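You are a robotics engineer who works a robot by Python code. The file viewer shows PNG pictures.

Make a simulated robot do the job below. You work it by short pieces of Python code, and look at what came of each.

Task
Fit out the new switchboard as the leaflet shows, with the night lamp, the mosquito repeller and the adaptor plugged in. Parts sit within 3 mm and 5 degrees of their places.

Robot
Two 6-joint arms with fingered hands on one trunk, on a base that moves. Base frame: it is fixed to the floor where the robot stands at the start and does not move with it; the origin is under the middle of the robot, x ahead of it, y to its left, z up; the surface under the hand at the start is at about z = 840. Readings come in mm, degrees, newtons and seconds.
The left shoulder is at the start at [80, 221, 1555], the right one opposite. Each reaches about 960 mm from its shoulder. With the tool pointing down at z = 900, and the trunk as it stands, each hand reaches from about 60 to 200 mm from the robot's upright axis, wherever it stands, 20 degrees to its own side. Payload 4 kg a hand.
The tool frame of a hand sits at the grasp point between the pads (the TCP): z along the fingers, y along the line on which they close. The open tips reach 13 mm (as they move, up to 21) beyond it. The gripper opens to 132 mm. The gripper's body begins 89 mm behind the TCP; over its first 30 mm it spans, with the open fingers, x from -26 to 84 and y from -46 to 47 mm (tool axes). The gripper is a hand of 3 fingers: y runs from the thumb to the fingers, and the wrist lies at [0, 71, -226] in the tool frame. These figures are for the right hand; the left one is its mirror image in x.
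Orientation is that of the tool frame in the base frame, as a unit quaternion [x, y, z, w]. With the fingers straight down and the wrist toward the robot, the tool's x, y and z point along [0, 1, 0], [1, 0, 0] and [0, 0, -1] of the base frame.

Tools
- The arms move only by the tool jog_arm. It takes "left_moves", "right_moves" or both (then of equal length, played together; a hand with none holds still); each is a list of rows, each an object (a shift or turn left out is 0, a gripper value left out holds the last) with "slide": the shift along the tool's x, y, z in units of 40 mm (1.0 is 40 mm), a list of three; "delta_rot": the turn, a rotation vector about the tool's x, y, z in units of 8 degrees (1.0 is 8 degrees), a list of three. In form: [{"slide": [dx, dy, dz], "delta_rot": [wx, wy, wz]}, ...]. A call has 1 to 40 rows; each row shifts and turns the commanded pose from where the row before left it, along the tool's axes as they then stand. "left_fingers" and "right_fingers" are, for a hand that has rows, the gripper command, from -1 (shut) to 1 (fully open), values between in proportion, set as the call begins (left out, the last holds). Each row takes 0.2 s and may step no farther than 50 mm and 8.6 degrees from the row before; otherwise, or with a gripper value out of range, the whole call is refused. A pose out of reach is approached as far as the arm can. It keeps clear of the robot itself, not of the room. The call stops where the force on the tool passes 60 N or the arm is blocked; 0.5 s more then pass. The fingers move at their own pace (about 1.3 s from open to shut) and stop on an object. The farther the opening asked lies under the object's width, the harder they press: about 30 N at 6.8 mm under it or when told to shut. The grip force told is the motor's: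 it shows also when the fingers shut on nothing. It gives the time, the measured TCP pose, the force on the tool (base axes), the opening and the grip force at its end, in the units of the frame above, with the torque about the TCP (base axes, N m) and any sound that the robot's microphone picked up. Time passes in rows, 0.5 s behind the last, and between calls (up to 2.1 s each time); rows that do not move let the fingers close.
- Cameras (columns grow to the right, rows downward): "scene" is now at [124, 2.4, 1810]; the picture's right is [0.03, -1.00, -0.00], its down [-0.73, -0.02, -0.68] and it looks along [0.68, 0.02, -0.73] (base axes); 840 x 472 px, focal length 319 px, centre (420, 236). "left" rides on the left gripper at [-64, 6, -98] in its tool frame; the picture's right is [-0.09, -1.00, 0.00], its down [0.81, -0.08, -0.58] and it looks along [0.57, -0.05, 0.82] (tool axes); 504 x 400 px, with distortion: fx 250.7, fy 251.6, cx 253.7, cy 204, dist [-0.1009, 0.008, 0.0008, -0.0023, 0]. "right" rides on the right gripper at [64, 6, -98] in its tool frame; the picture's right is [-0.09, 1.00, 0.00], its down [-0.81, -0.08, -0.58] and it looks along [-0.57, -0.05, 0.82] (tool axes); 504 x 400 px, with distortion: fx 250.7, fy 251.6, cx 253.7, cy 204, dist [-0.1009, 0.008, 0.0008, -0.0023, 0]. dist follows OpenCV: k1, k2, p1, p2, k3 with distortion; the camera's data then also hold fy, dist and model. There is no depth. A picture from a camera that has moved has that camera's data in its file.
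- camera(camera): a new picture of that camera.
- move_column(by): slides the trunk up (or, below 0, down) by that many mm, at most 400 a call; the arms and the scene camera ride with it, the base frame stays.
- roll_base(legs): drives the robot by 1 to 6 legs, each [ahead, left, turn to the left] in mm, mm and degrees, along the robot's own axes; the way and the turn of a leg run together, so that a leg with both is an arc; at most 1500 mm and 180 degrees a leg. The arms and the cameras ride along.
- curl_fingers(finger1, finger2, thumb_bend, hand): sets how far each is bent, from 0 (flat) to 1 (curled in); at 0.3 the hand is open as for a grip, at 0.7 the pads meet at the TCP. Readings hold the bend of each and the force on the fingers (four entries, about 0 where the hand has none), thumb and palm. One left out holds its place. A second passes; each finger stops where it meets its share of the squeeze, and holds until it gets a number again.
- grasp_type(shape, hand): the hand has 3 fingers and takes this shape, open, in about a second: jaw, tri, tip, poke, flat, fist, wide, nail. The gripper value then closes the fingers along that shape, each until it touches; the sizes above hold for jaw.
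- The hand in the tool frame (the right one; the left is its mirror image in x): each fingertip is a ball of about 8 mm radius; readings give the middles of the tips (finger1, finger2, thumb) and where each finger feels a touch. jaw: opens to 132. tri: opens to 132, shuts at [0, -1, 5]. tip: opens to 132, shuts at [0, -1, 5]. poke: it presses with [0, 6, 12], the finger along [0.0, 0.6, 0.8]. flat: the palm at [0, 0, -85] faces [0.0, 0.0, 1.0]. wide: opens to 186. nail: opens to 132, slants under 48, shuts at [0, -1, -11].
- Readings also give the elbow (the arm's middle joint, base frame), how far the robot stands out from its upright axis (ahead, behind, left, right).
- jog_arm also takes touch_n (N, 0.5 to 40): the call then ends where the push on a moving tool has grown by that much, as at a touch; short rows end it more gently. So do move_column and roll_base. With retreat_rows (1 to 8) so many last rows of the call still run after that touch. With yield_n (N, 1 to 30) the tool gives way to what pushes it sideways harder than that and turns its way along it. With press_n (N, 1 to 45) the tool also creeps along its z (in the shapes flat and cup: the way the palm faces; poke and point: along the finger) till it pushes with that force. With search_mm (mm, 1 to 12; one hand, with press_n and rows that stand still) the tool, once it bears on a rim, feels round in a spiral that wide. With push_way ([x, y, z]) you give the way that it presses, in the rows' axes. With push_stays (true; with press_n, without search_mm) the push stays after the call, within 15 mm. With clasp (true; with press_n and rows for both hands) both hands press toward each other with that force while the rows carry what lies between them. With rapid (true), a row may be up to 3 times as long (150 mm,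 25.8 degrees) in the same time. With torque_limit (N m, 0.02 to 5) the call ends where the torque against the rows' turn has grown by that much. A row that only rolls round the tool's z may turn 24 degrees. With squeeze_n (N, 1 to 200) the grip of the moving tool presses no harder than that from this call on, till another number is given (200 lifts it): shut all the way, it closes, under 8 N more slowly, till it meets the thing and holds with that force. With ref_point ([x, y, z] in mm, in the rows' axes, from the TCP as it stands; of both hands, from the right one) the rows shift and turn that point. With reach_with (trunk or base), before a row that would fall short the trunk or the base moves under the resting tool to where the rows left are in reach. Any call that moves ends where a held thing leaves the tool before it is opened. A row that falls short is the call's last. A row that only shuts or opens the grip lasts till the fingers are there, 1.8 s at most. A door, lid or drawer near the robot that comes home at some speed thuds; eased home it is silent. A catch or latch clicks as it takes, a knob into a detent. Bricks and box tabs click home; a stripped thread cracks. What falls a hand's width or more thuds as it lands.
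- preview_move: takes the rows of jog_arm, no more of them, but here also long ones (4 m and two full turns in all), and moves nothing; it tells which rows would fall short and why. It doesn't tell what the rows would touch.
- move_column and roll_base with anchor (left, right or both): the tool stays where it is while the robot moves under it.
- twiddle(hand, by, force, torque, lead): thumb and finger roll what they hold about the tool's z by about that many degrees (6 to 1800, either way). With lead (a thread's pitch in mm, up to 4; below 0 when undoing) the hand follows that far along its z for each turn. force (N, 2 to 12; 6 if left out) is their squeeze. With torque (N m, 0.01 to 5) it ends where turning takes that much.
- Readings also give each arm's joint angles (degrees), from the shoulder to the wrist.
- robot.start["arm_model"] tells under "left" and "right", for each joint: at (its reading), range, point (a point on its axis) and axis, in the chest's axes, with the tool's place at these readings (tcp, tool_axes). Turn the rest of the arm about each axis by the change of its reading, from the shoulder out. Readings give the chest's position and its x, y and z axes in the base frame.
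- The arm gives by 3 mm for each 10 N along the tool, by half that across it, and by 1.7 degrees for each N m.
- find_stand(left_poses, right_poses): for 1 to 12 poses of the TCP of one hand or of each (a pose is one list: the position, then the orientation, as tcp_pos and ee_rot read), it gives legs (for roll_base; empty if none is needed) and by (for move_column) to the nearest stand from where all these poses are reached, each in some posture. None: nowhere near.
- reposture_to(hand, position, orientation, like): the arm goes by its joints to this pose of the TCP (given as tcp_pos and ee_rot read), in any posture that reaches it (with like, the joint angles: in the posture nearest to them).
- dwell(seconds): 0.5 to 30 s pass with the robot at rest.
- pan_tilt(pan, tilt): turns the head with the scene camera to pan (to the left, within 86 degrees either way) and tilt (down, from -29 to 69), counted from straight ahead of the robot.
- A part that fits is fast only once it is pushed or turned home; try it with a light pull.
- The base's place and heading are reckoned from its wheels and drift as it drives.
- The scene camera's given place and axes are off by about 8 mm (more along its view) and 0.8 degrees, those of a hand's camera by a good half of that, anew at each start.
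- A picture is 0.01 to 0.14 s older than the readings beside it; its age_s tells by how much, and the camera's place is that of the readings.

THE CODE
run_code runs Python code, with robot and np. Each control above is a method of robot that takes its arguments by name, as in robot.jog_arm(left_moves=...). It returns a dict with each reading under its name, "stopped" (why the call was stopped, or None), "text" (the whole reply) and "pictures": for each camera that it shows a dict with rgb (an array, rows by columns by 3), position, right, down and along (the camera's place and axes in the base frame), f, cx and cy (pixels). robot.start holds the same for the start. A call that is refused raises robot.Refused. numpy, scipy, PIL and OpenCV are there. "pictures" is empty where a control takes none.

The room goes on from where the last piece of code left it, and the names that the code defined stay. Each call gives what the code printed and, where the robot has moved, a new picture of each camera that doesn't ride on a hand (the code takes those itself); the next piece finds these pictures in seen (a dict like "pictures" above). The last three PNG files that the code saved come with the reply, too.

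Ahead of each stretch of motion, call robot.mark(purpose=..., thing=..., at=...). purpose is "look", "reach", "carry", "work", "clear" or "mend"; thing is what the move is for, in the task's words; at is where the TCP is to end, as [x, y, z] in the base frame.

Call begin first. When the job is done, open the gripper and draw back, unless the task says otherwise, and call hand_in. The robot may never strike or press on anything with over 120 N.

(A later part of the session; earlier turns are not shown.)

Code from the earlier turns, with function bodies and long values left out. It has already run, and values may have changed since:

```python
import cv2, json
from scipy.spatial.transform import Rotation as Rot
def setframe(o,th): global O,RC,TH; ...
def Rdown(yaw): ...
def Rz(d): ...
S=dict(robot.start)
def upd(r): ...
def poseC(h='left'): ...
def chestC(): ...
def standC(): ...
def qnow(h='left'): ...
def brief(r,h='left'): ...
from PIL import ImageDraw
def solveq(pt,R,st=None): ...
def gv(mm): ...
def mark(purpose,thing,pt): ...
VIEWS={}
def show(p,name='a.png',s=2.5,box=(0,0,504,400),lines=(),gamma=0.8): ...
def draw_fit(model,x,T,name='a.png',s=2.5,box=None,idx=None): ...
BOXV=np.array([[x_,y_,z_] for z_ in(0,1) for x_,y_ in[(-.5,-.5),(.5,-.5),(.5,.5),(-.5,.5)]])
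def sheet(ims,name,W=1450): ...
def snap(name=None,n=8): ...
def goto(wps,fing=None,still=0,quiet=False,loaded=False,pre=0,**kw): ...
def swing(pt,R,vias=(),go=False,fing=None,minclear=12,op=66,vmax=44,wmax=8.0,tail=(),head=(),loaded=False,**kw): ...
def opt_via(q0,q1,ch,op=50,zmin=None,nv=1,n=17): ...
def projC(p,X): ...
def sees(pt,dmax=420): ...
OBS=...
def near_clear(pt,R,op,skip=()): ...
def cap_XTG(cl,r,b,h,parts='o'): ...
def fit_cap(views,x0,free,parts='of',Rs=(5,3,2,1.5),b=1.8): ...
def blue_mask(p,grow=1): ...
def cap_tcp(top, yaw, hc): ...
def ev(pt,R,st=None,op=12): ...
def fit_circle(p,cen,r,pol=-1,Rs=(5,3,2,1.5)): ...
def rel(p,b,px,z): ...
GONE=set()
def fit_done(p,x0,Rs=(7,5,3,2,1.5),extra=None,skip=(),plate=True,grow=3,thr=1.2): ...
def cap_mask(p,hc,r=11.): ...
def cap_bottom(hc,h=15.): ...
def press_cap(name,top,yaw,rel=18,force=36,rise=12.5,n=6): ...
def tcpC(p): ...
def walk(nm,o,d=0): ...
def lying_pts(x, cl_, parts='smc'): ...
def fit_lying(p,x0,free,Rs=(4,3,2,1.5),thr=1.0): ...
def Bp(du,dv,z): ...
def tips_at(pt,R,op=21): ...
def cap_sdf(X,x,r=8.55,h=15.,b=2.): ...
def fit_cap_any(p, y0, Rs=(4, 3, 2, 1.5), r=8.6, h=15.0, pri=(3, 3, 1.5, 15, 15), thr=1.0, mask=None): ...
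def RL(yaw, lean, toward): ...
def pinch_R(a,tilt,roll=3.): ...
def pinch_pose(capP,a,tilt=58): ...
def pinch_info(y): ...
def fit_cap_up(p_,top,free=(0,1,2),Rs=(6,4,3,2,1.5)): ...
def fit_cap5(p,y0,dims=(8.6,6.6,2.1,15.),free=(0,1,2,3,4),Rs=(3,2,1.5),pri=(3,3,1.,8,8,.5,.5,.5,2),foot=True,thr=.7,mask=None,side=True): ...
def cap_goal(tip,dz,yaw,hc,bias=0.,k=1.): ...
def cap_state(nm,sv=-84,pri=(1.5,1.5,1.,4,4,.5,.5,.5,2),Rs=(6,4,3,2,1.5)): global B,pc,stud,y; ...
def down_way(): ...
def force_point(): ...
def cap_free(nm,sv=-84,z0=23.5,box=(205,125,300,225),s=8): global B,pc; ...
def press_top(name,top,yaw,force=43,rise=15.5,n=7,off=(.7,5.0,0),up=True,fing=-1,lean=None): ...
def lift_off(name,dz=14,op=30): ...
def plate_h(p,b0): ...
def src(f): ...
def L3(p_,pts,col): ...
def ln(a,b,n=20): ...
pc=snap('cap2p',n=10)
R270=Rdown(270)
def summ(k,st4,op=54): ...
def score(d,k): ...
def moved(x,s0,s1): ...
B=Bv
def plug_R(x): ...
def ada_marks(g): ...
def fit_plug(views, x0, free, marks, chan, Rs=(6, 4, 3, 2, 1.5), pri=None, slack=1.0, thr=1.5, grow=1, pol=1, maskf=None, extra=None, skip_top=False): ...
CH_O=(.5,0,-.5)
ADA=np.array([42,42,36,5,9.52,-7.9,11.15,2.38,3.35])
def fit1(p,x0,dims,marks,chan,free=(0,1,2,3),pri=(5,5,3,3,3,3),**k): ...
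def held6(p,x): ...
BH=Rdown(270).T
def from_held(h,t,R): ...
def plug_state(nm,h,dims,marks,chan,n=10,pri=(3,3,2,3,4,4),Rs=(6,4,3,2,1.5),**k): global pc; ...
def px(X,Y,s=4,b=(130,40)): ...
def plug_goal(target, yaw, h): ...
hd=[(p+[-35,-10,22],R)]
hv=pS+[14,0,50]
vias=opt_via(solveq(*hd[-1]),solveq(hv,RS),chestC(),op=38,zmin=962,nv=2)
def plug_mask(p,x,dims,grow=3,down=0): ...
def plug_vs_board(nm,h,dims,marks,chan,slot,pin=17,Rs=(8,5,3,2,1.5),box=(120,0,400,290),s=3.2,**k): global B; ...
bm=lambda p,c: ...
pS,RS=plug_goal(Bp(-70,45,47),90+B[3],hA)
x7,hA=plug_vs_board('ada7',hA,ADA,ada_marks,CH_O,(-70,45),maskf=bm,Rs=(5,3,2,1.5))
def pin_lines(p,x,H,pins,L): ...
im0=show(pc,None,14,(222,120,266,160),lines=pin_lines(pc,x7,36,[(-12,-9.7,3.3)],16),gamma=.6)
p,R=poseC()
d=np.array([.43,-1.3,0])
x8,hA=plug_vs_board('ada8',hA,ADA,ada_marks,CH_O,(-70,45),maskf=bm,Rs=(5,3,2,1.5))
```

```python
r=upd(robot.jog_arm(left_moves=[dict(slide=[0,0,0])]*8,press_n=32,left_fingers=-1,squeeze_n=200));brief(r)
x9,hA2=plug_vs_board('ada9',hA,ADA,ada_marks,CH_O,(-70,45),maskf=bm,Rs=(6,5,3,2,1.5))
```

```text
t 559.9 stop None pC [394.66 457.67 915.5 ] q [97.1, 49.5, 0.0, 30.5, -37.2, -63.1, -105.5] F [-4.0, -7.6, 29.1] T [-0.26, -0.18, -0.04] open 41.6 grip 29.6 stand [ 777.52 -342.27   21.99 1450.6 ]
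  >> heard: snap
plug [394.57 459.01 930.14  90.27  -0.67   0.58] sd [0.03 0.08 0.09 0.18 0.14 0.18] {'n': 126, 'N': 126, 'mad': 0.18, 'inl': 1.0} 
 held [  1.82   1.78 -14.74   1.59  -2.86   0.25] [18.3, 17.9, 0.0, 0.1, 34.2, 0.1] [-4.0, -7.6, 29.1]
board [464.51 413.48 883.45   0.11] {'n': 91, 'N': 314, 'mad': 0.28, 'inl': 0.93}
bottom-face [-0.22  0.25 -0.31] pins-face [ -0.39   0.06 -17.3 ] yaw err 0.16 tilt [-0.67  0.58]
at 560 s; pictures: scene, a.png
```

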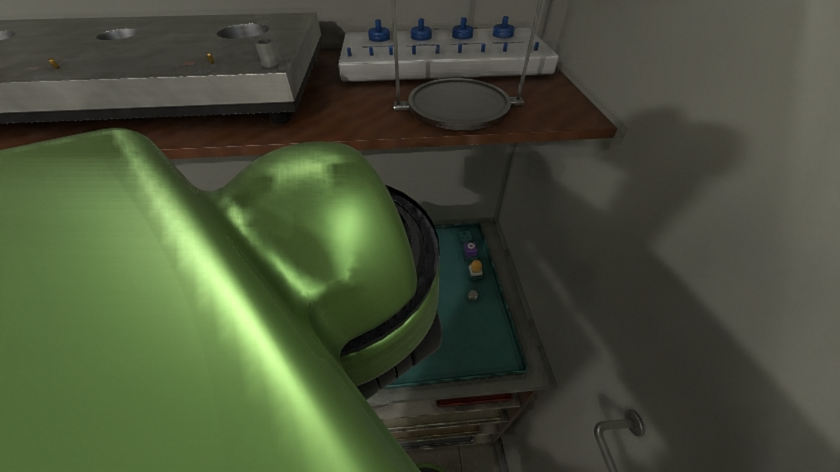

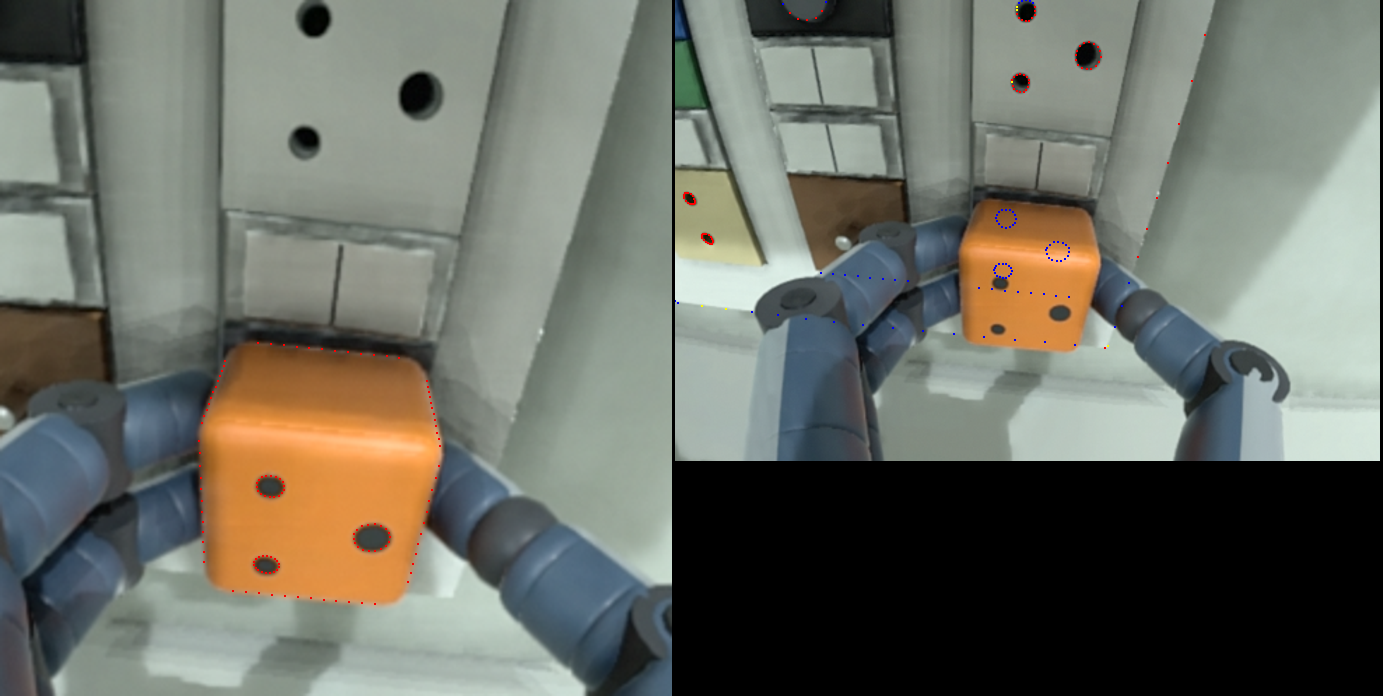

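```python
p,R=poseC()
r=goto([(p+[0,0,1],None,1),(p+[0,0,4.0],None,2)],loaded=True,still=2)
x10,hA3=plug_vs_board('ada10',hA2,ADA,ada_marks,CH_O,(-70,45),maskf=bm,Rs=(6,5,3,2,1.5))
```

```text
cmd offset [  3.55  -0.2  -17.23]
t 561.0 stop None pC [395.63 458.84 918.  ] q [97.1, 48.0, 0.0, 34.8, -36.3, -65.7, -107.6] F [0.0, -3.6, -0.4] T [-0.17, 0.01, -0.03] open 41.5 grip 30.3 stand [ 777.52 -342.13   21.89 1449.1 ]
  >> heard: pop
plug [394.45 461.67 931.71  90.27  -2.52   1.25] sd [0.03 0.08 0.09 0.18 0.14 0.18] {'n': 126, 'N': 126, 'mad': 0.15, 'inl': 1.0} 
 held [  2.35   2.17 -13.19   2.59  -4.05   0.23] [16.0, 14.8, 0.0, 0.0, 28.8, 0.0] [0.0, -3.6, -0.4]
board [464.22 414.09 884.1    0.11] {'n': 91, 'N': 314, 'mad': 0.28, 'inl': 1.0}
bottom-face [-0.47  1.13  0.65] pins-face [ -0.84   0.38 -16.33] yaw err 0.16 tilt [-2.52  1.25]
at 561 s; pictures: scene, a.png
```

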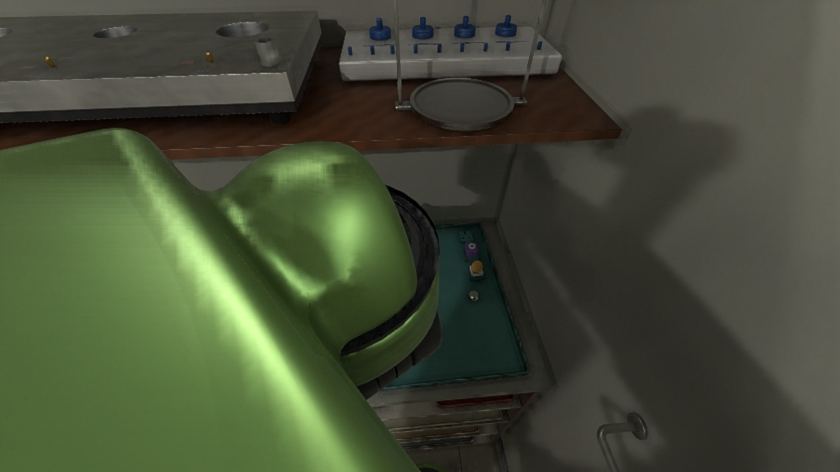

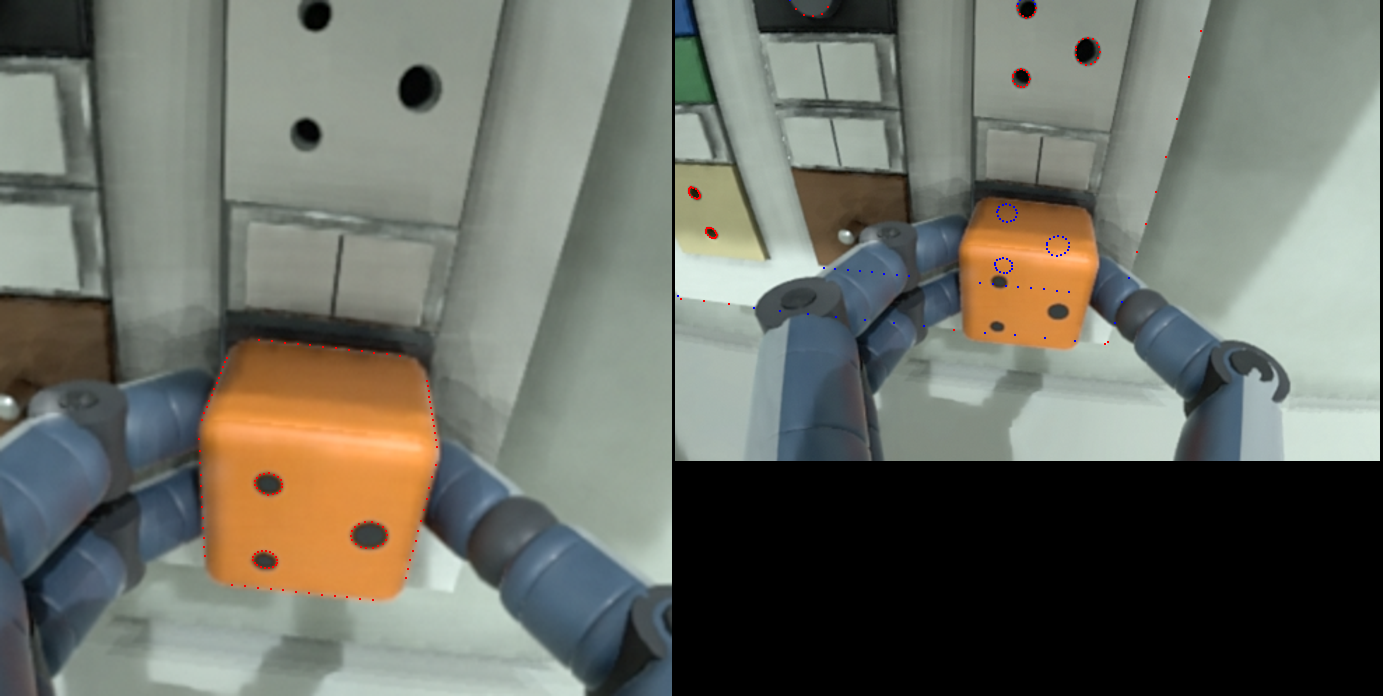

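```python
HEARD=[]
def upd(r):
    for k,v in r.items():
        if k not in('pictures',): S[k]=v
    for l in r.get('text','').split('\n'):
        if l.startswith('heard'): HEARD.append((r.get('time_s'),l));print('  !!',r.get('time_s'),l)
    return r
def FC(): return (np.array(S.get('left_mean force',S['left_wrist_force']))@RC).round(1)
print(FC())
pS,RS=plug_goal(Bp(-70.3,45.2,47),90+B[3]+.1,hA3);p,R=poseC();print(pS-p,Rot.from_matrix(RS@R.T).as_rotvec(degrees=True),ev(pS,RS,op=40),ev(pS-[0,0,8],RS,op=40))
```

```text
[ 2.7 -2.4  0.1]
[-0.32 -1.92 -0.72] [ 2.52 -1.25 -0.06] ([97.8, 46.4, 0.0, 37.3, -33.8, -64.6, -108.2], 9.2, {'leaf': 15, 'back': 92, 'shelf': 112, 'right': 386}) ([97.8, 47.1, 0.0, 34.6, -34.3, -62.9, -106.9], 9.2, {'leaf': 16, 'back': 92, 'shelf': 109, 'right': 386})
at 561 s; pictures: none, as the robot has not moved
```

```python
def pinch_goal(target,yaw,h,R,g=(0,2,3.3)):
    g=np.array(g,float);Rr=Rot.from_rotvec(h[3:6],degrees=True).as_matrix()@BH
    return np.array(target)+Rz(yaw)@(Rr.T@(g-h[:3]))-R@g
Rh=Rot.from_rotvec(Rot.from_matrix(RS@R.T).as_rotvec()*.4).as_matrix()@R
pS=pinch_goal(Bp(-70.2,45.2,47),90+B[3],hA3,Rh);print(pS-p,ev(pS,Rh,op=40))
mark('mend','adaptor',pS)
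r=goto([(pS+[0,0,3],Rh,1),(pS+[0,0,11],None,2)],still=2);print(FC())
x11,hA4=plug_vs_board('ada11',hA3,ADA,ada_marks,CH_O,(-70,45),maskf=bm,Rs=(6,5,3,2,1.5))
```

```text
[-0.18 -1.84 -0.68] ([97.3, 47.9, 0.0, 34.5, -35.5, -64.6, -107.3], 9.7, {'leaf': 22, 'back': 86, 'shelf': 105, 'right': 386})
t 562.1 stop None pC [394.77 456.82 929.2 ] q [97.5, 45.9, 0.0, 40.7, -34.7, -68.0, -110.0] F [1.1, -2.0, -2.4] T [-0.1, -0.07, -0.02] open 40.4 grip 30.2 stand [ 777.45 -342.2    21.89 1449.2 ]
[ 2.  -0.1 -1.4]
plug [393.8  459.61 943.15  90.3   -0.38   0.12] sd [0.03 0.08 0.09 0.18 0.14 0.17] {'n': 125, 'N': 126, 'mad': 0.14, 'inl': 1.0} 
 held [  2.     1.93 -12.88   1.84  -2.81   0.27] [14.9, 14.5, 0.0, 0.0, 27.1, 0.0] [1.1, -2.0, -2.4]
board [464.64 414.16 884.88   0.22] {'n': 102, 'N': 314, 'mad': 0.23, 'inl': 0.98}
bottom-face [-0.74  0.49 11.27] pins-face [-0.78  0.37 -5.73] yaw err 0.08 tilt [-0.38  0.12]
at 562 s; pictures: scene, a.png
```

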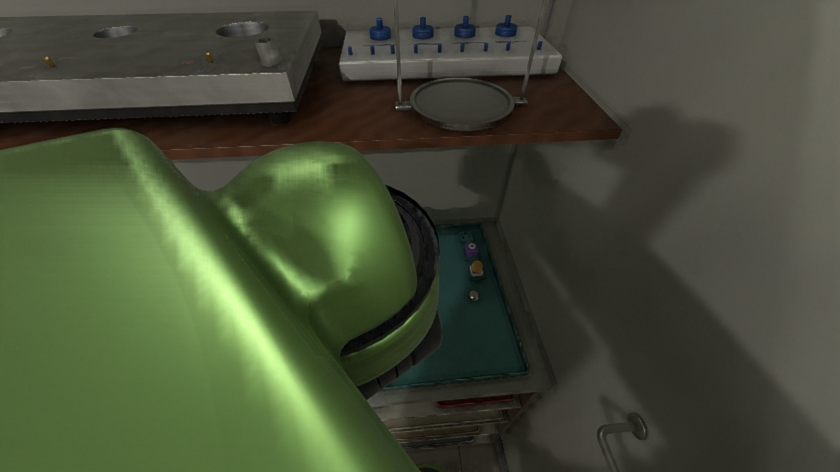

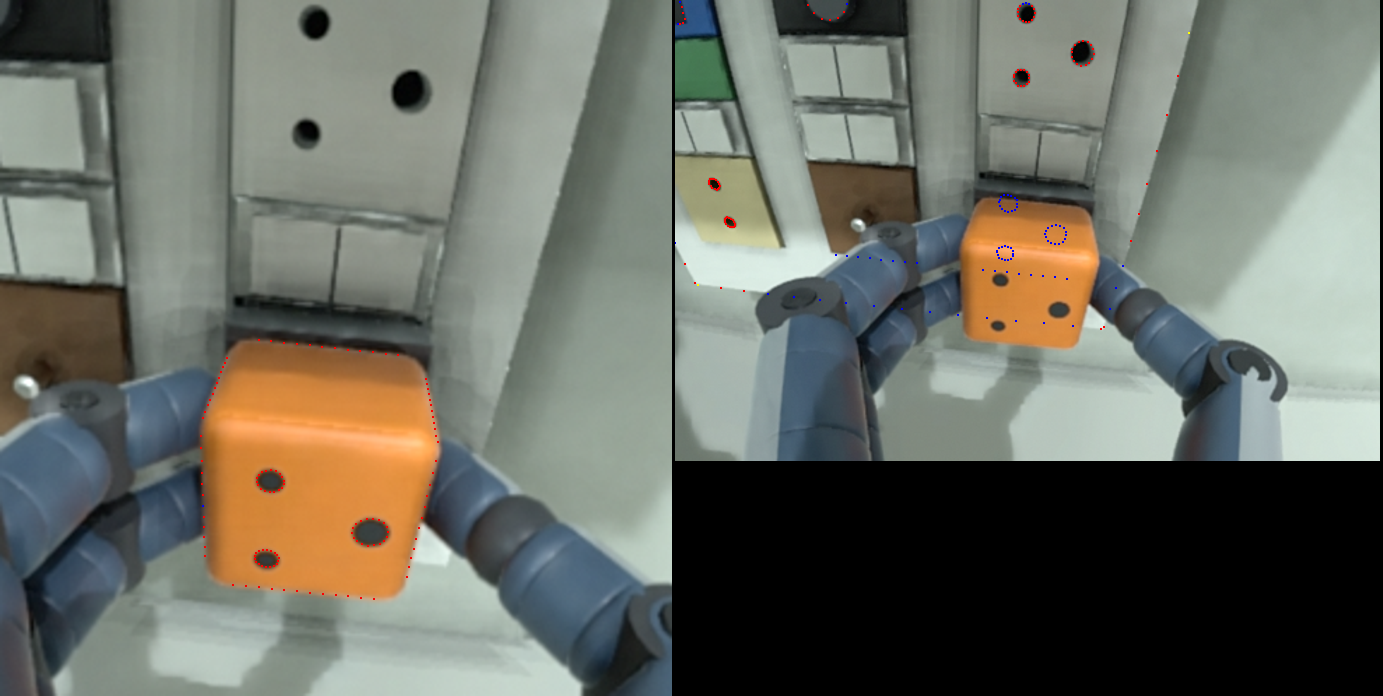

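```python
ims=[]
for nm in ('ada7','ada8','ada9','ada10','ada11'):
    im=show(VIEWS[nm],None,5.5,(195,105,320,175),gamma=.55);ImageDraw.Draw(im).text((4,4),nm,fill=(255,255,0));ims.append(im)
sheet(ims,'a.png')
```

```text
at 562 s; pictures: a.png
```

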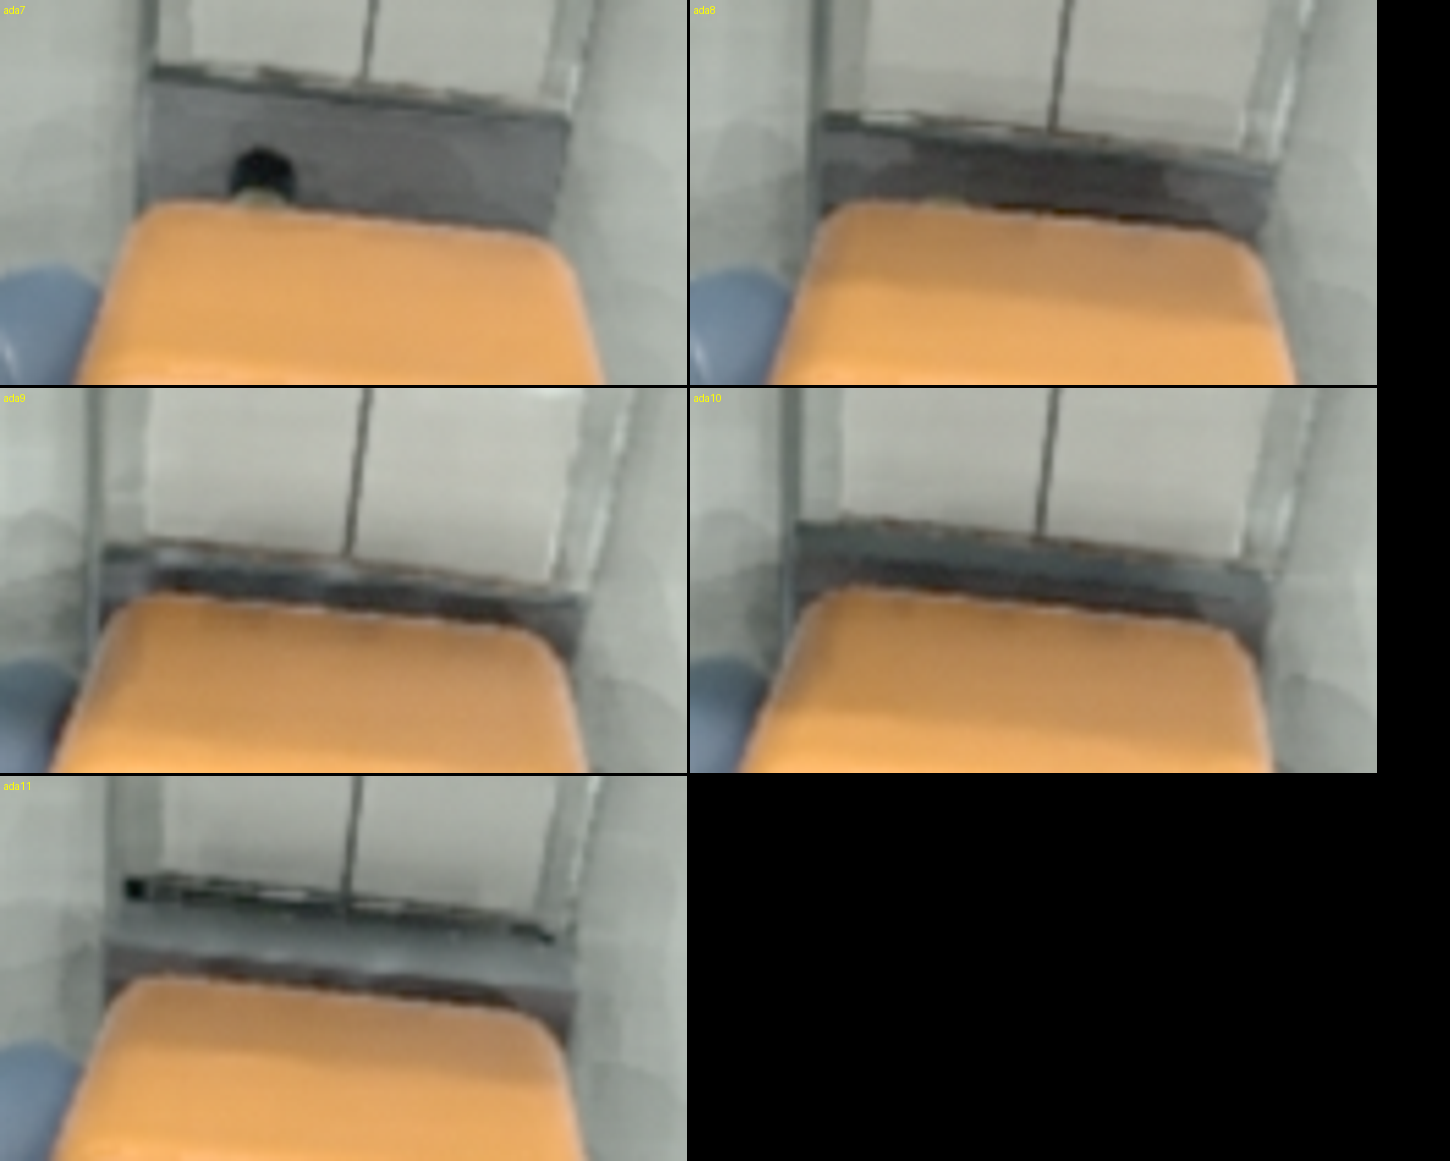

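```python
p,R=poseC();d=np.array([.9,0,0]);mark('mend','grey socket with adaptor',p+d-[0,0,11.5])
r=goto([(p+d-[0,0,1.5],None,1),(p+d-[0,0,12.5],None,6)],touch_n=7,loaded=True);print(FC(),S['left_wrist_force'])
x12,hA5=plug_vs_board('ada12',hA4,ADA,ada_marks,CH_O,(-70,45),maskf=bm,Rs=(6,5,3,2,1.5))
show(pc,'b.png',7,(195,105,320,175),gamma=.55);None
```

```text
cmd offset [ 0.82 -1.63 -0.78]
t 563.9 stop None pC [393.98 456.35 919.2 ] q [97.4, 46.8, 0.0, 37.3, -35.4, -65.9, -108.5] F [0.7, -3.8, 0.6] T [-0.08, -0.05, -0.02] open 40.4 grip 29.9 stand [ 777.45 -342.2    21.89 1449.2 ]
[ 2.  -0.1 -1.4] [0.7, -3.8, 0.6]
plug [395.31 459.78 934.3   90.29  -0.75   0.45] sd [0.03 0.08 0.09 0.18 0.14 0.18] {'n': 126, 'N': 126, 'mad': 0.15, 'inl': 0.99} 
 held [  2.18   2.06 -12.88   2.08  -3.21   0.19] [15.5, 15.0, 0.0, 0.1, 27.3, 0.0] [0.7, -3.8, 0.6]
board [465.83 413.69 885.49   0.16] {'n': 93, 'N': 314, 'mad': 0.26, 'inl': 1.0}
bottom-face [-0.68  0.81  1.81] pins-face [ -0.82   0.58 -15.19] yaw err 0.13 tilt [-0.75  0.45]
at 564 s; pictures: scene, a.png, b.png
```

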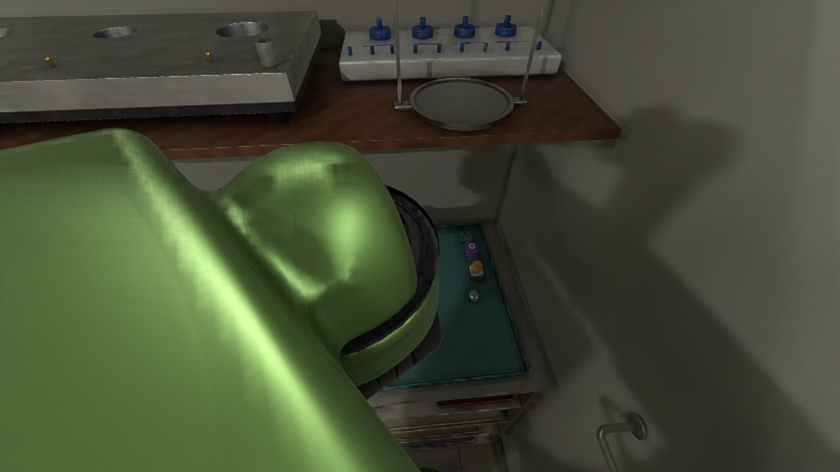

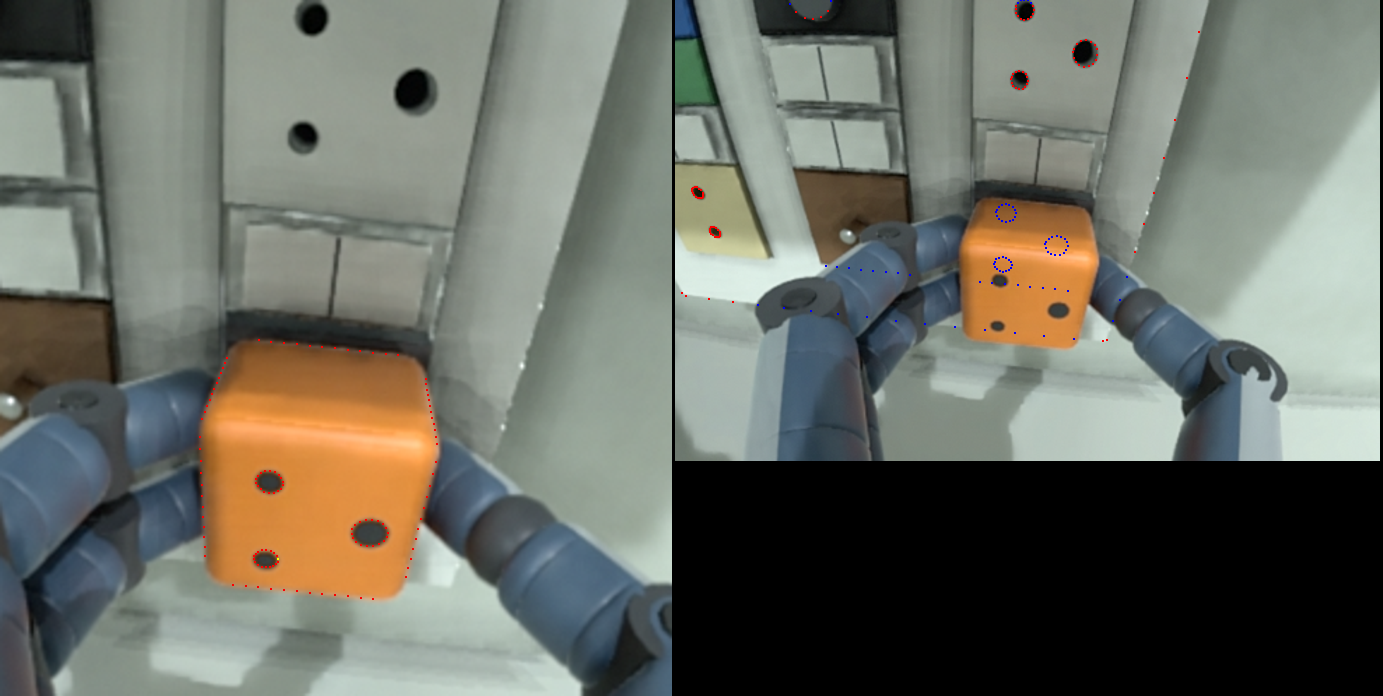

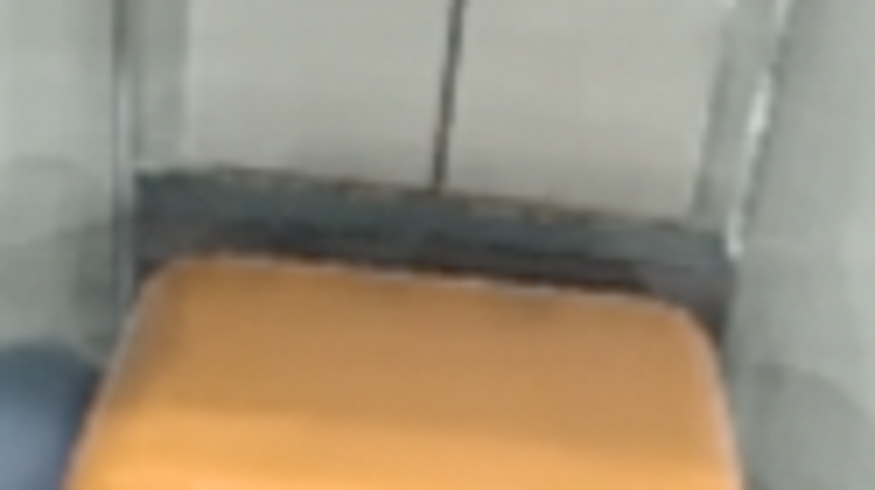

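```python
tpA=Bp(-70.2,45.2,48.6)
for yw in (0,4,8): print(yw,ev(tpA+[0,0,15.5]-Rdown(yw)@[.7,3,0],Rdown(yw)),ev(tpA+[0,0,-8]-Rdown(yw)@[.7,3,0],Rdown(yw)))
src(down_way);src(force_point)
```

```text
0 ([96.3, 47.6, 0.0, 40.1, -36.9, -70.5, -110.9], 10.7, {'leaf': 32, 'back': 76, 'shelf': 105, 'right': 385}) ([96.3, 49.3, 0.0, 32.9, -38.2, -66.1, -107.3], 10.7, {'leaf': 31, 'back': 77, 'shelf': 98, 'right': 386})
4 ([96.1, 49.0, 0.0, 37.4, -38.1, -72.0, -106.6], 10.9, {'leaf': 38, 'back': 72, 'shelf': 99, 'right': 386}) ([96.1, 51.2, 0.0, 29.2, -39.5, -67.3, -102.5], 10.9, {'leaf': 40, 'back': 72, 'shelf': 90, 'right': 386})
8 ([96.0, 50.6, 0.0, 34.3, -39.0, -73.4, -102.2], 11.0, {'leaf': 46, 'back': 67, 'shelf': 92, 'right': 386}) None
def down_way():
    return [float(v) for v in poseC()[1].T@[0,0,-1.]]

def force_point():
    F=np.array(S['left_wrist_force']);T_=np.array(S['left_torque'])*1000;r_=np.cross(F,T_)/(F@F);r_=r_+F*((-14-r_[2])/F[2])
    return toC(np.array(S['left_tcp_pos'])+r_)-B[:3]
at 564 s; pictures: none, as the robot has not moved
```

```python
p,R=poseC();Rp=Rdown(1);tg=tpA+[0,0,15.5]-Rp@[.7,3,0];mark('mend','grey socket with adaptor',tg-[0,0,4])
goto([(p+[0,0,14],None,1),(np.r_[p[:2],tg[2]+3.5],Rp,1)],fing=gv(51),pre=2,squeeze_n=200)
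pv=snap('ada13',n=10);x13,sd,inf,dbg=fit1(pv,x12,ADA,ada_marks,CH_O,free=(0,1,2,3,4,5));B,sd,inf2,_=fit_done(pv,B,extra=plug_mask(pv,x13,ADA),Rs=(5,3,2,1.5))
print(x13,inf,B,inf2,'top-seat',x13[:3]-Bp(-70,45,47))
show(pv,'a.png',2.4);tg=x13[:3]+[0,0,15.5]-Rp@[.7,3,0];print(poseC()[0]-tg)
```

```text
t 566.2 stop None pC [393.69 456.22 949.4 ] q [96.7, 46.6, 0.0, 42.6, -36.6, -71.9, -111.1] F [-0.3, 0.0, 0.0] T [-0.04, -0.03, -0.03] open 50.6 grip 0.0 stand [ 777.45 -342.2    21.99 1449.2 ]
[394.81 460.37 931.08  90.25  -1.01   0.48] {'n': 126, 'N': 126, 'mad': 0.14, 'inl': 0.99} [465.21 414.35 883.56   0.16] {'n': 122, 'N': 314, 'mad': 0.15, 'inl': 1.0} top-seat [-0.27  1.21  0.52]
[ 0.18 -1.76  2.87]
at 566 s; pictures: scene, a.png
```

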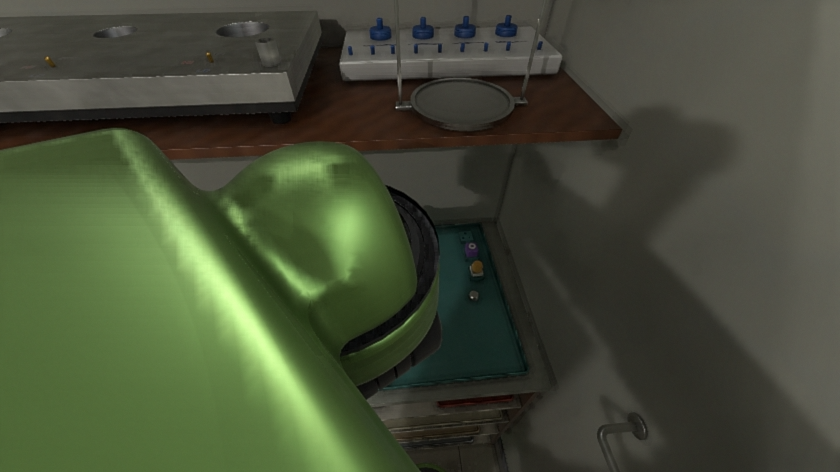

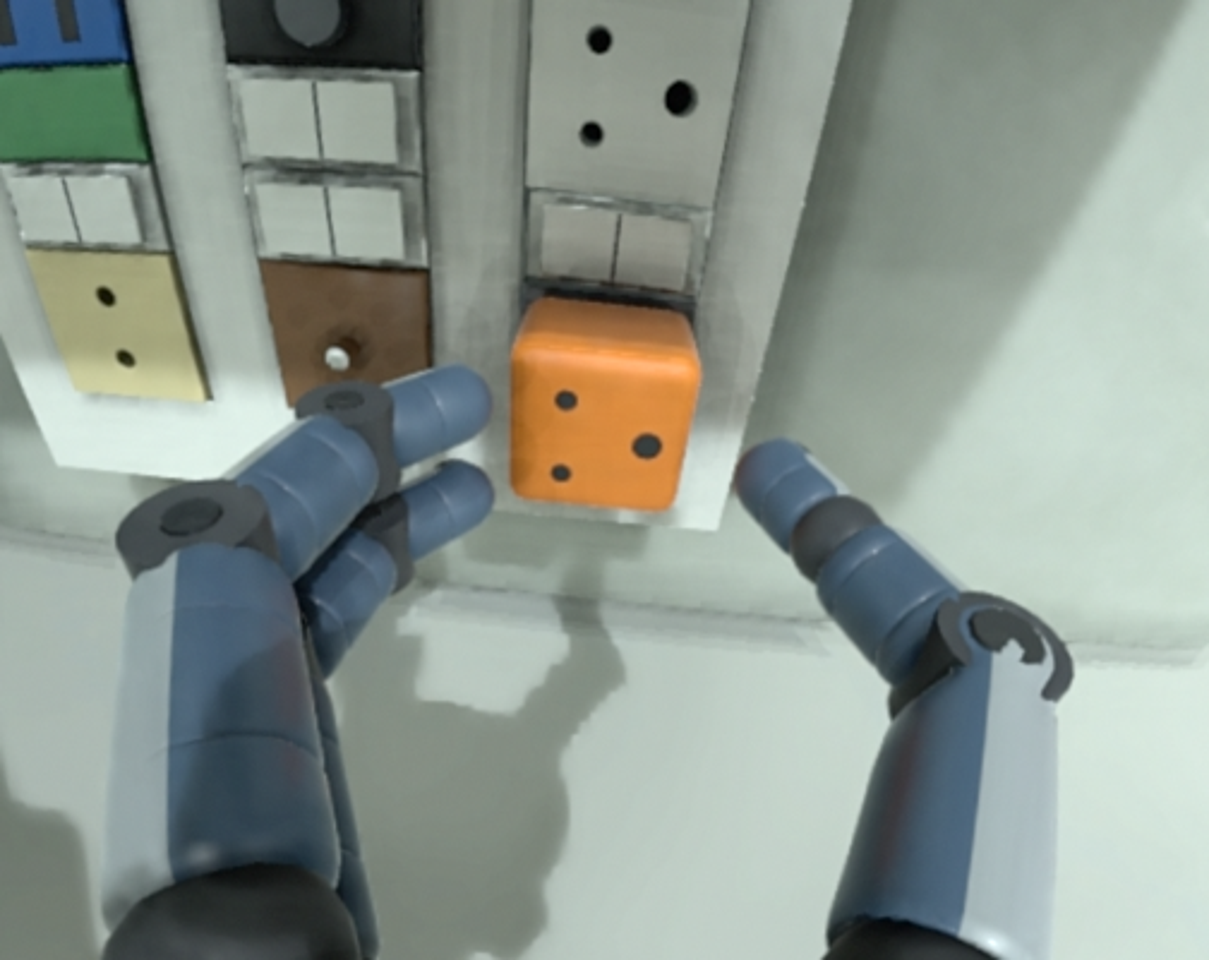

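```python
def way(tilt=11,az=(.3,-.95)):
    a=np.radians(tilt);return [float(v) for v in poseC()[1].T@np.r_[np.sin(a)*np.array(az)/np.linalg.norm(az),-np.cos(a)]]
def FW(): return (np.array(S['left_wrist_force'])@RC).round(1)
def push(f,n=6,tilt=11,az=(.3,-.95),**k):
    r=upd(robot.jog_arm(left_moves=[dict(slide=[0,0,0])]*n,press_n=f,push_way=way(tilt,az),**k))
    print('t',r['time_s'],r['stopped'],'pC',poseC()[0],'F',FW(),'at',force_point() if np.linalg.norm(FW())>5 else None,S['left_finger forces']);return r
r=upd(robot.jog_arm(left_moves=[dict(slide=[0,0,0])],left_fingers=-1,squeeze_n=200));print(S['left_fingertips'],S['left_finger forces'],FW(),r['time_s'])
r=push(43,n=9)
```

```text
[[-11.5, 4.2, 4.2], [12.0, 3.5, 4.5], [-0.5, -0.3, 2.7]] [0.0, 0.0, 0.0, 0.0, 0.1, 0.0] [-0.2 -0.4 -0.7] 568.6
  !! 570.6 heard: snap
t 570.6 None pC [395.24 454.39 941.3 ] F [ 7.2  2.  44.4] at [-71.93  34.79  43.74] [29.6, 0.1, 0.1, 0.0, 37.6, 0.0]
at 571 s; pictures: scene
```

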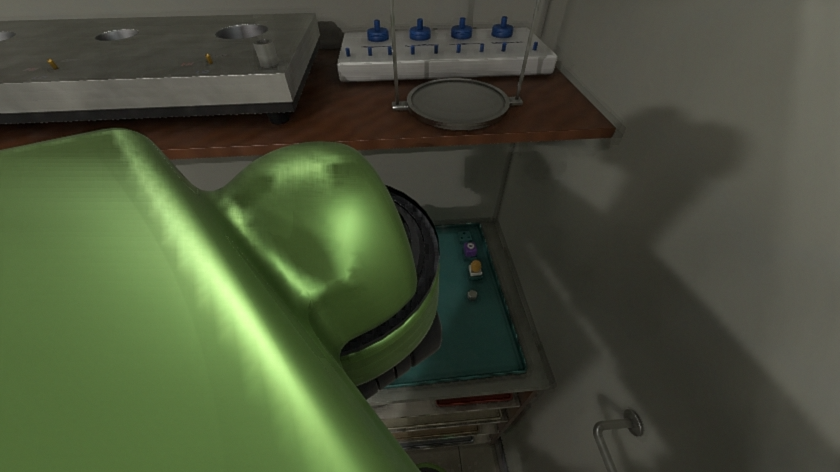

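```python
p,R=poseC();mark('clear','adaptor',p+[0,0,26])
r=push(6,n=4)
p,R=poseC();goto([(p+[0,0,3],None,1),(p+[0,0,10],None,1)],loaded=True,quiet=True)
goto([(p+[0,0,22],None,1)],fing=gv(48))
pv=snap('ada14',n=10);x14,sd,inf,dbg=fit1(pv,x13,ADA,ada_marks,CH_O,free=(0,1,2,3,4,5));B,sd,inf2,_=fit_done(pv,B,extra=plug_mask(pv,x14,ADA),Rs=(5,3,2,1.5))
print(x14,inf,B,inf2,'top-seat',x14[:3]-Bp(-70,45,47),HEARD)
show(pv,'a.png',2.4);None
```

```text
t 572.0 None pC [395.33 454.74 942.1 ] F [ 4.  -0.6  8.3] at [-75.24  33.07  44.54] [0.0, 0.0, 0.0, 0.0, 0.0, 0.0]
t 573.7 stop None pC [394.92 455.18 965.1 ] q [96.6, 45.4, 0.0, 47.2, -36.1, -74.6, -113.2] F [0.0, 0.0, 0.8] T [0.0, 0.01, 0.01] open 31.7 grip 0.0 stand [ 777.52 -342.27   21.99 1449.7 ]
[396.28 459.75 929.25  90.    -0.73   0.1 ] {'n': 120, 'N': 126, 'mad': 0.11, 'inl': 0.99} [466.35 414.08 883.06   0.07] {'n': 147, 'N': 314, 'mad': 0.21, 'inl': 0.97} top-seat [-0.02  0.77 -0.81] [(570.6, 'heard: snap')]
at 574 s; pictures: scene, a.png
```

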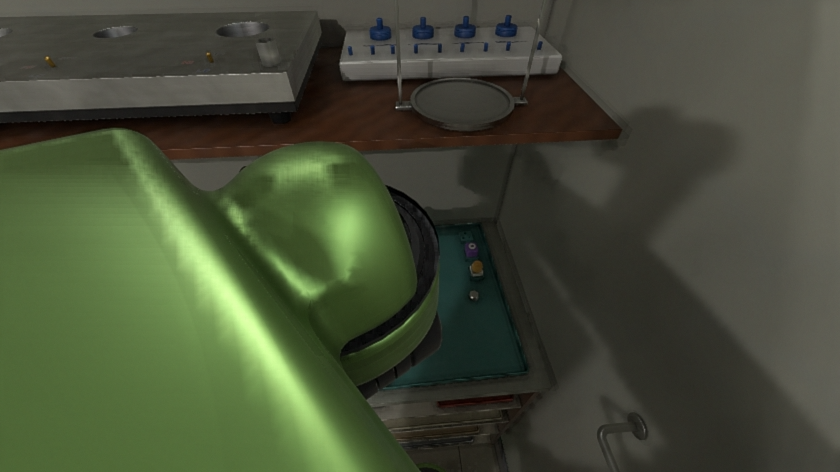

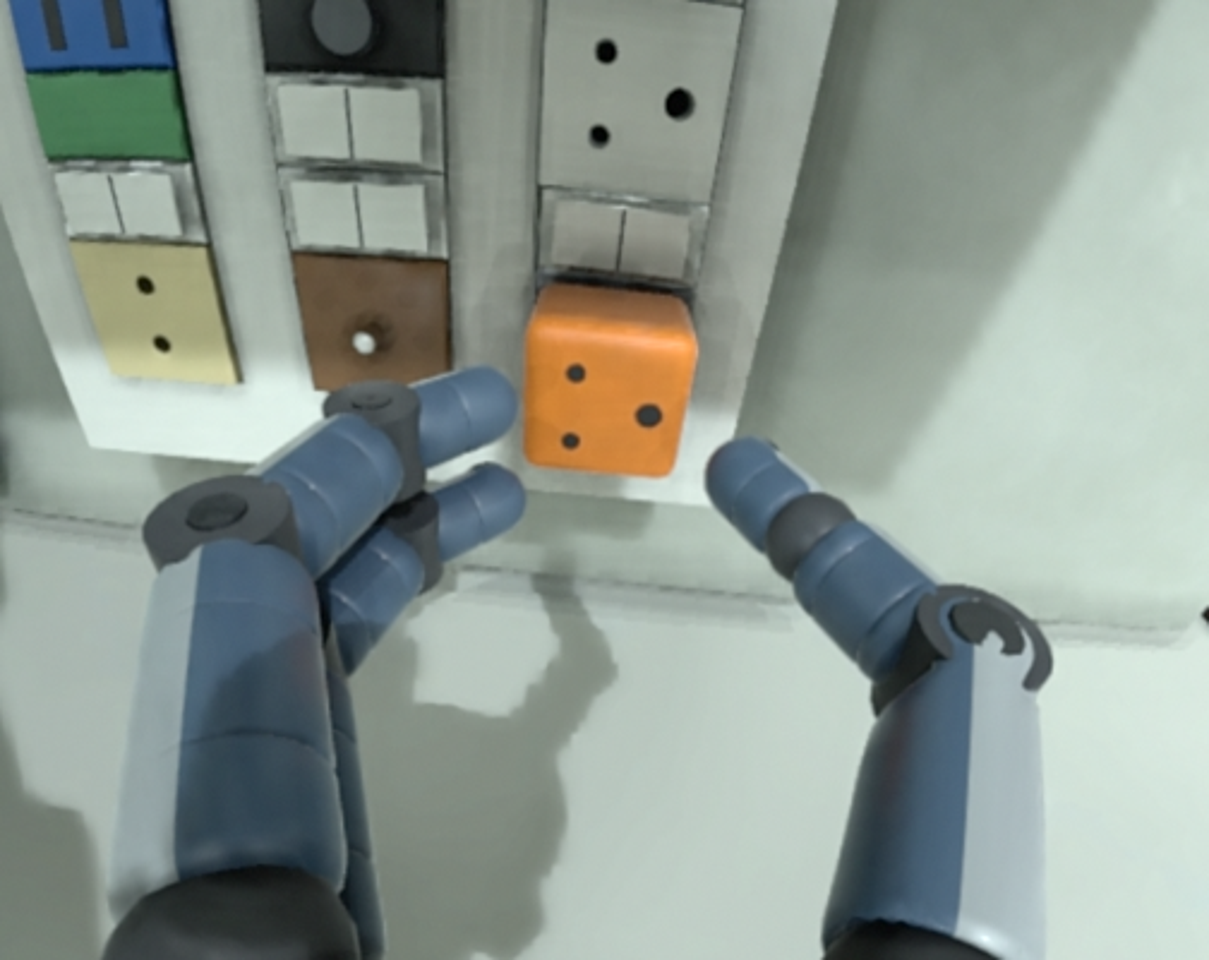

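```python
GONE|={'gL','gN','gE'};XA=x14.copy()
st=standC();gR=np.array([1060,426,885.])
for dz in (0,50): print(dz,ev(gR+[0,0,dz],R270,op=48))
for z in (1500,1525,1546): print(z,ev(gR+[0,0,z-1450],R270,(*st[:3],z),op=36))
for z in (1530,1538,1546,1554): print(z,[ev(np.array([396,391.5,zz]),Rdown(0),(*st[:3],z),op=36) for zz in (915,945)])
OBS.pop('ada',None)
for op in (44,48,52): print(op,{k:round(v,1) for k,v in near_clear(gR,R270,op).items() if v<16})
hovR=gR+[-8,2,48];h0=hovR+[-16,4,14]
vias=opt_via(qnow(),solveq(h0,R270),chestC(),op=48,zmin=955,nv=2)
swing(h0,R270,vias=vias,tail=[(hovR,R270)],op=48)
```

```text
0 ([35.8, 27.2, 0.0, 65.4, -23.5, -59.4, -141.7], 30.3, {'leaf': 231, 'back': 96, 'shelf': 111, 'right': 63})
50 ([35.8, 27.2, 0.0, 73.6, -21.8, -67.0, -145.3], 26.7, {'leaf': 231, 'back': 95, 'shelf': 69, 'right': 64})
1500 ([35.8, 27.2, 0.0, 65.3, -23.5, -59.3, -141.7], 30.3, {'leaf': 245, 'back': 98, 'shelf': 69, 'right': 63})
1525 ([35.8, 27.2, 0.0, 65.3, -23.5, -59.3, -141.7], 30.3, {'leaf': 252, 'back': 98, 'shelf': 50, 'right': 63})
1546 ([35.8, 27.2, 0.0, 65.3, -23.5, -59.3, -141.7], 30.3, {'leaf': 259, 'back': 98, 'shelf': 36, 'right': 63})
1530 [([98.9, 37.7, 0.0, 38.5, -39.6, -59.8, -105.4], 8.1, {'leaf': 28, 'back': 143, 'shelf': 93, 'right': 384}), ([98.9, 35.2, 0.0, 48.1, -37.3, -65.4, -110.4], 8.1, {'leaf': 35, 'back': 143, 'shelf': 107, 'right': 382})]
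1538 [([98.9, 38.7, 0.0, 35.2, -40.5, -58.1, -103.7], 8.1, {'leaf': 36, 'back': 143, 'shelf': 80, 'right': 384}), ([98.9, 35.7, 0.0, 45.9, -37.8, -64.0, -109.2], 8.1, {'leaf': 41, 'back': 143, 'shelf': 97, 'right': 383})]
1546 [([98.9, 40.1, 0.0, 31.3, -41.6, -56.1, -101.6], 8.1, {'leaf': 44, 'back': 143, 'shelf': 65, 'right': 385}), ([98.9, 36.3, 0.0, 43.4, -38.4, -62.5, -107.9], 8.1, {'leaf': 47, 'back': 143, 'shelf': 87, 'right': 383})]
1554 [([98.9, 42.0, 0.0, 26.2, -43.1, -53.8, -99.0], 8.1, {'leaf': 54, 'back': 143, 'shelf': 46, 'right': 386}), ([98.9, 37.1, 0.0, 40.7, -39.0, -61.0, -106.5], 8.1, {'leaf': 53, 'back': 143, 'shelf': 76, 'right': 383})]
44 {'rep': 2.0, 'repH': 10.2, 'dome': 6.3}
48 {'rep': 4.0, 'repH': 11.1, 'dome': 5.6}
52 {'rep': 6.0, 'repH': 12.1, 'dome': 4.7}
({'leaf': (28, 2), 'shelf': (55, 3), 'counter': (92, 6), 'back': (30, 4), 'right': (100, 3)}, 949, 10)
17 [[391, 453, 964], [492, 488, 975], [598, 511, 981], [705, 511, 978], [813, 494, 971], [928, 472, 961]] every row is in reach
at 574 s; pictures: scene
```

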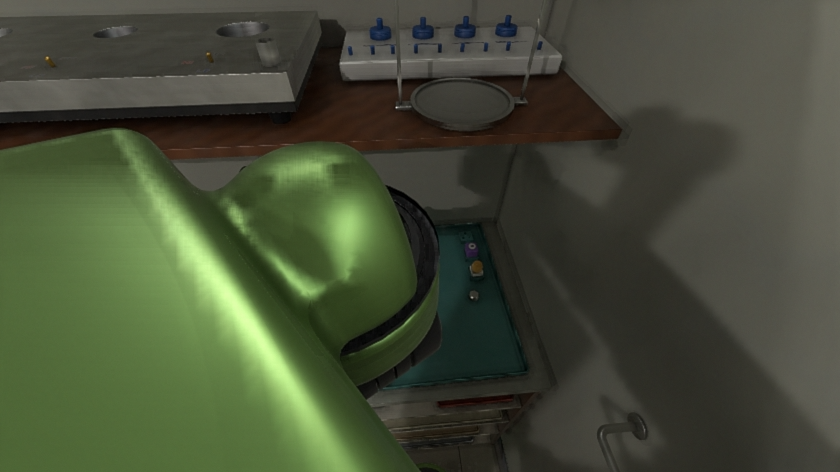

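```python
mark('reach','mosquito repeller',gR)
swing(h0,R270,vias=vias,tail=[(hovR,R270)],op=48,go=True,fing=gv(48))
pv=snap('rep1',n=12)
print(sees([1060,426,885],330)[:12])
show(pv,'a.png',4,(110,40,400,260));None
```

```text
({'leaf': (28, 2), 'shelf': (55, 3), 'counter': (92, 6), 'back': (30, 4), 'right': (100, 3)}, 949, 10)
t 578.6 stop None pC [1051.67  425.7   932.4 ] q [36.7, 25.9, 0.0, 75.5, -21.3, -67.3, -146.4] F [0.0, -0.4, -0.4] T [-0.01, 0.01, -0.01] open 48.6 grip 0.0 stand [ 777.45 -342.2    21.99 1449.4 ]
[('ada4', array([ 89.45, 189.45]), 143), ('ada2', array([114.7 , 162.85]), 164), ('rep1', array([252.94, 167.86]), 166), ('Hcap2a', array([145.19,  78.53]), 177), ('ada5', array([135.58, 152.87]), 179), ('Lbeige', array([272.06, 338.44]), 205), ('Gb0', array([248.21, 345.58]), 212), ('Hyellow', array([493.57, 158.2 ]), 227), ('Lc10', array([114.59,  35.8 ]), 233), ('Lc11', array([114.43,  35.95]), 233), ('Lc9', array([113.16,  37.65]), 235), ('Hbeige', array([268.6 , 283.74]), 236)]
at 579 s; pictures: scene, a.png
```

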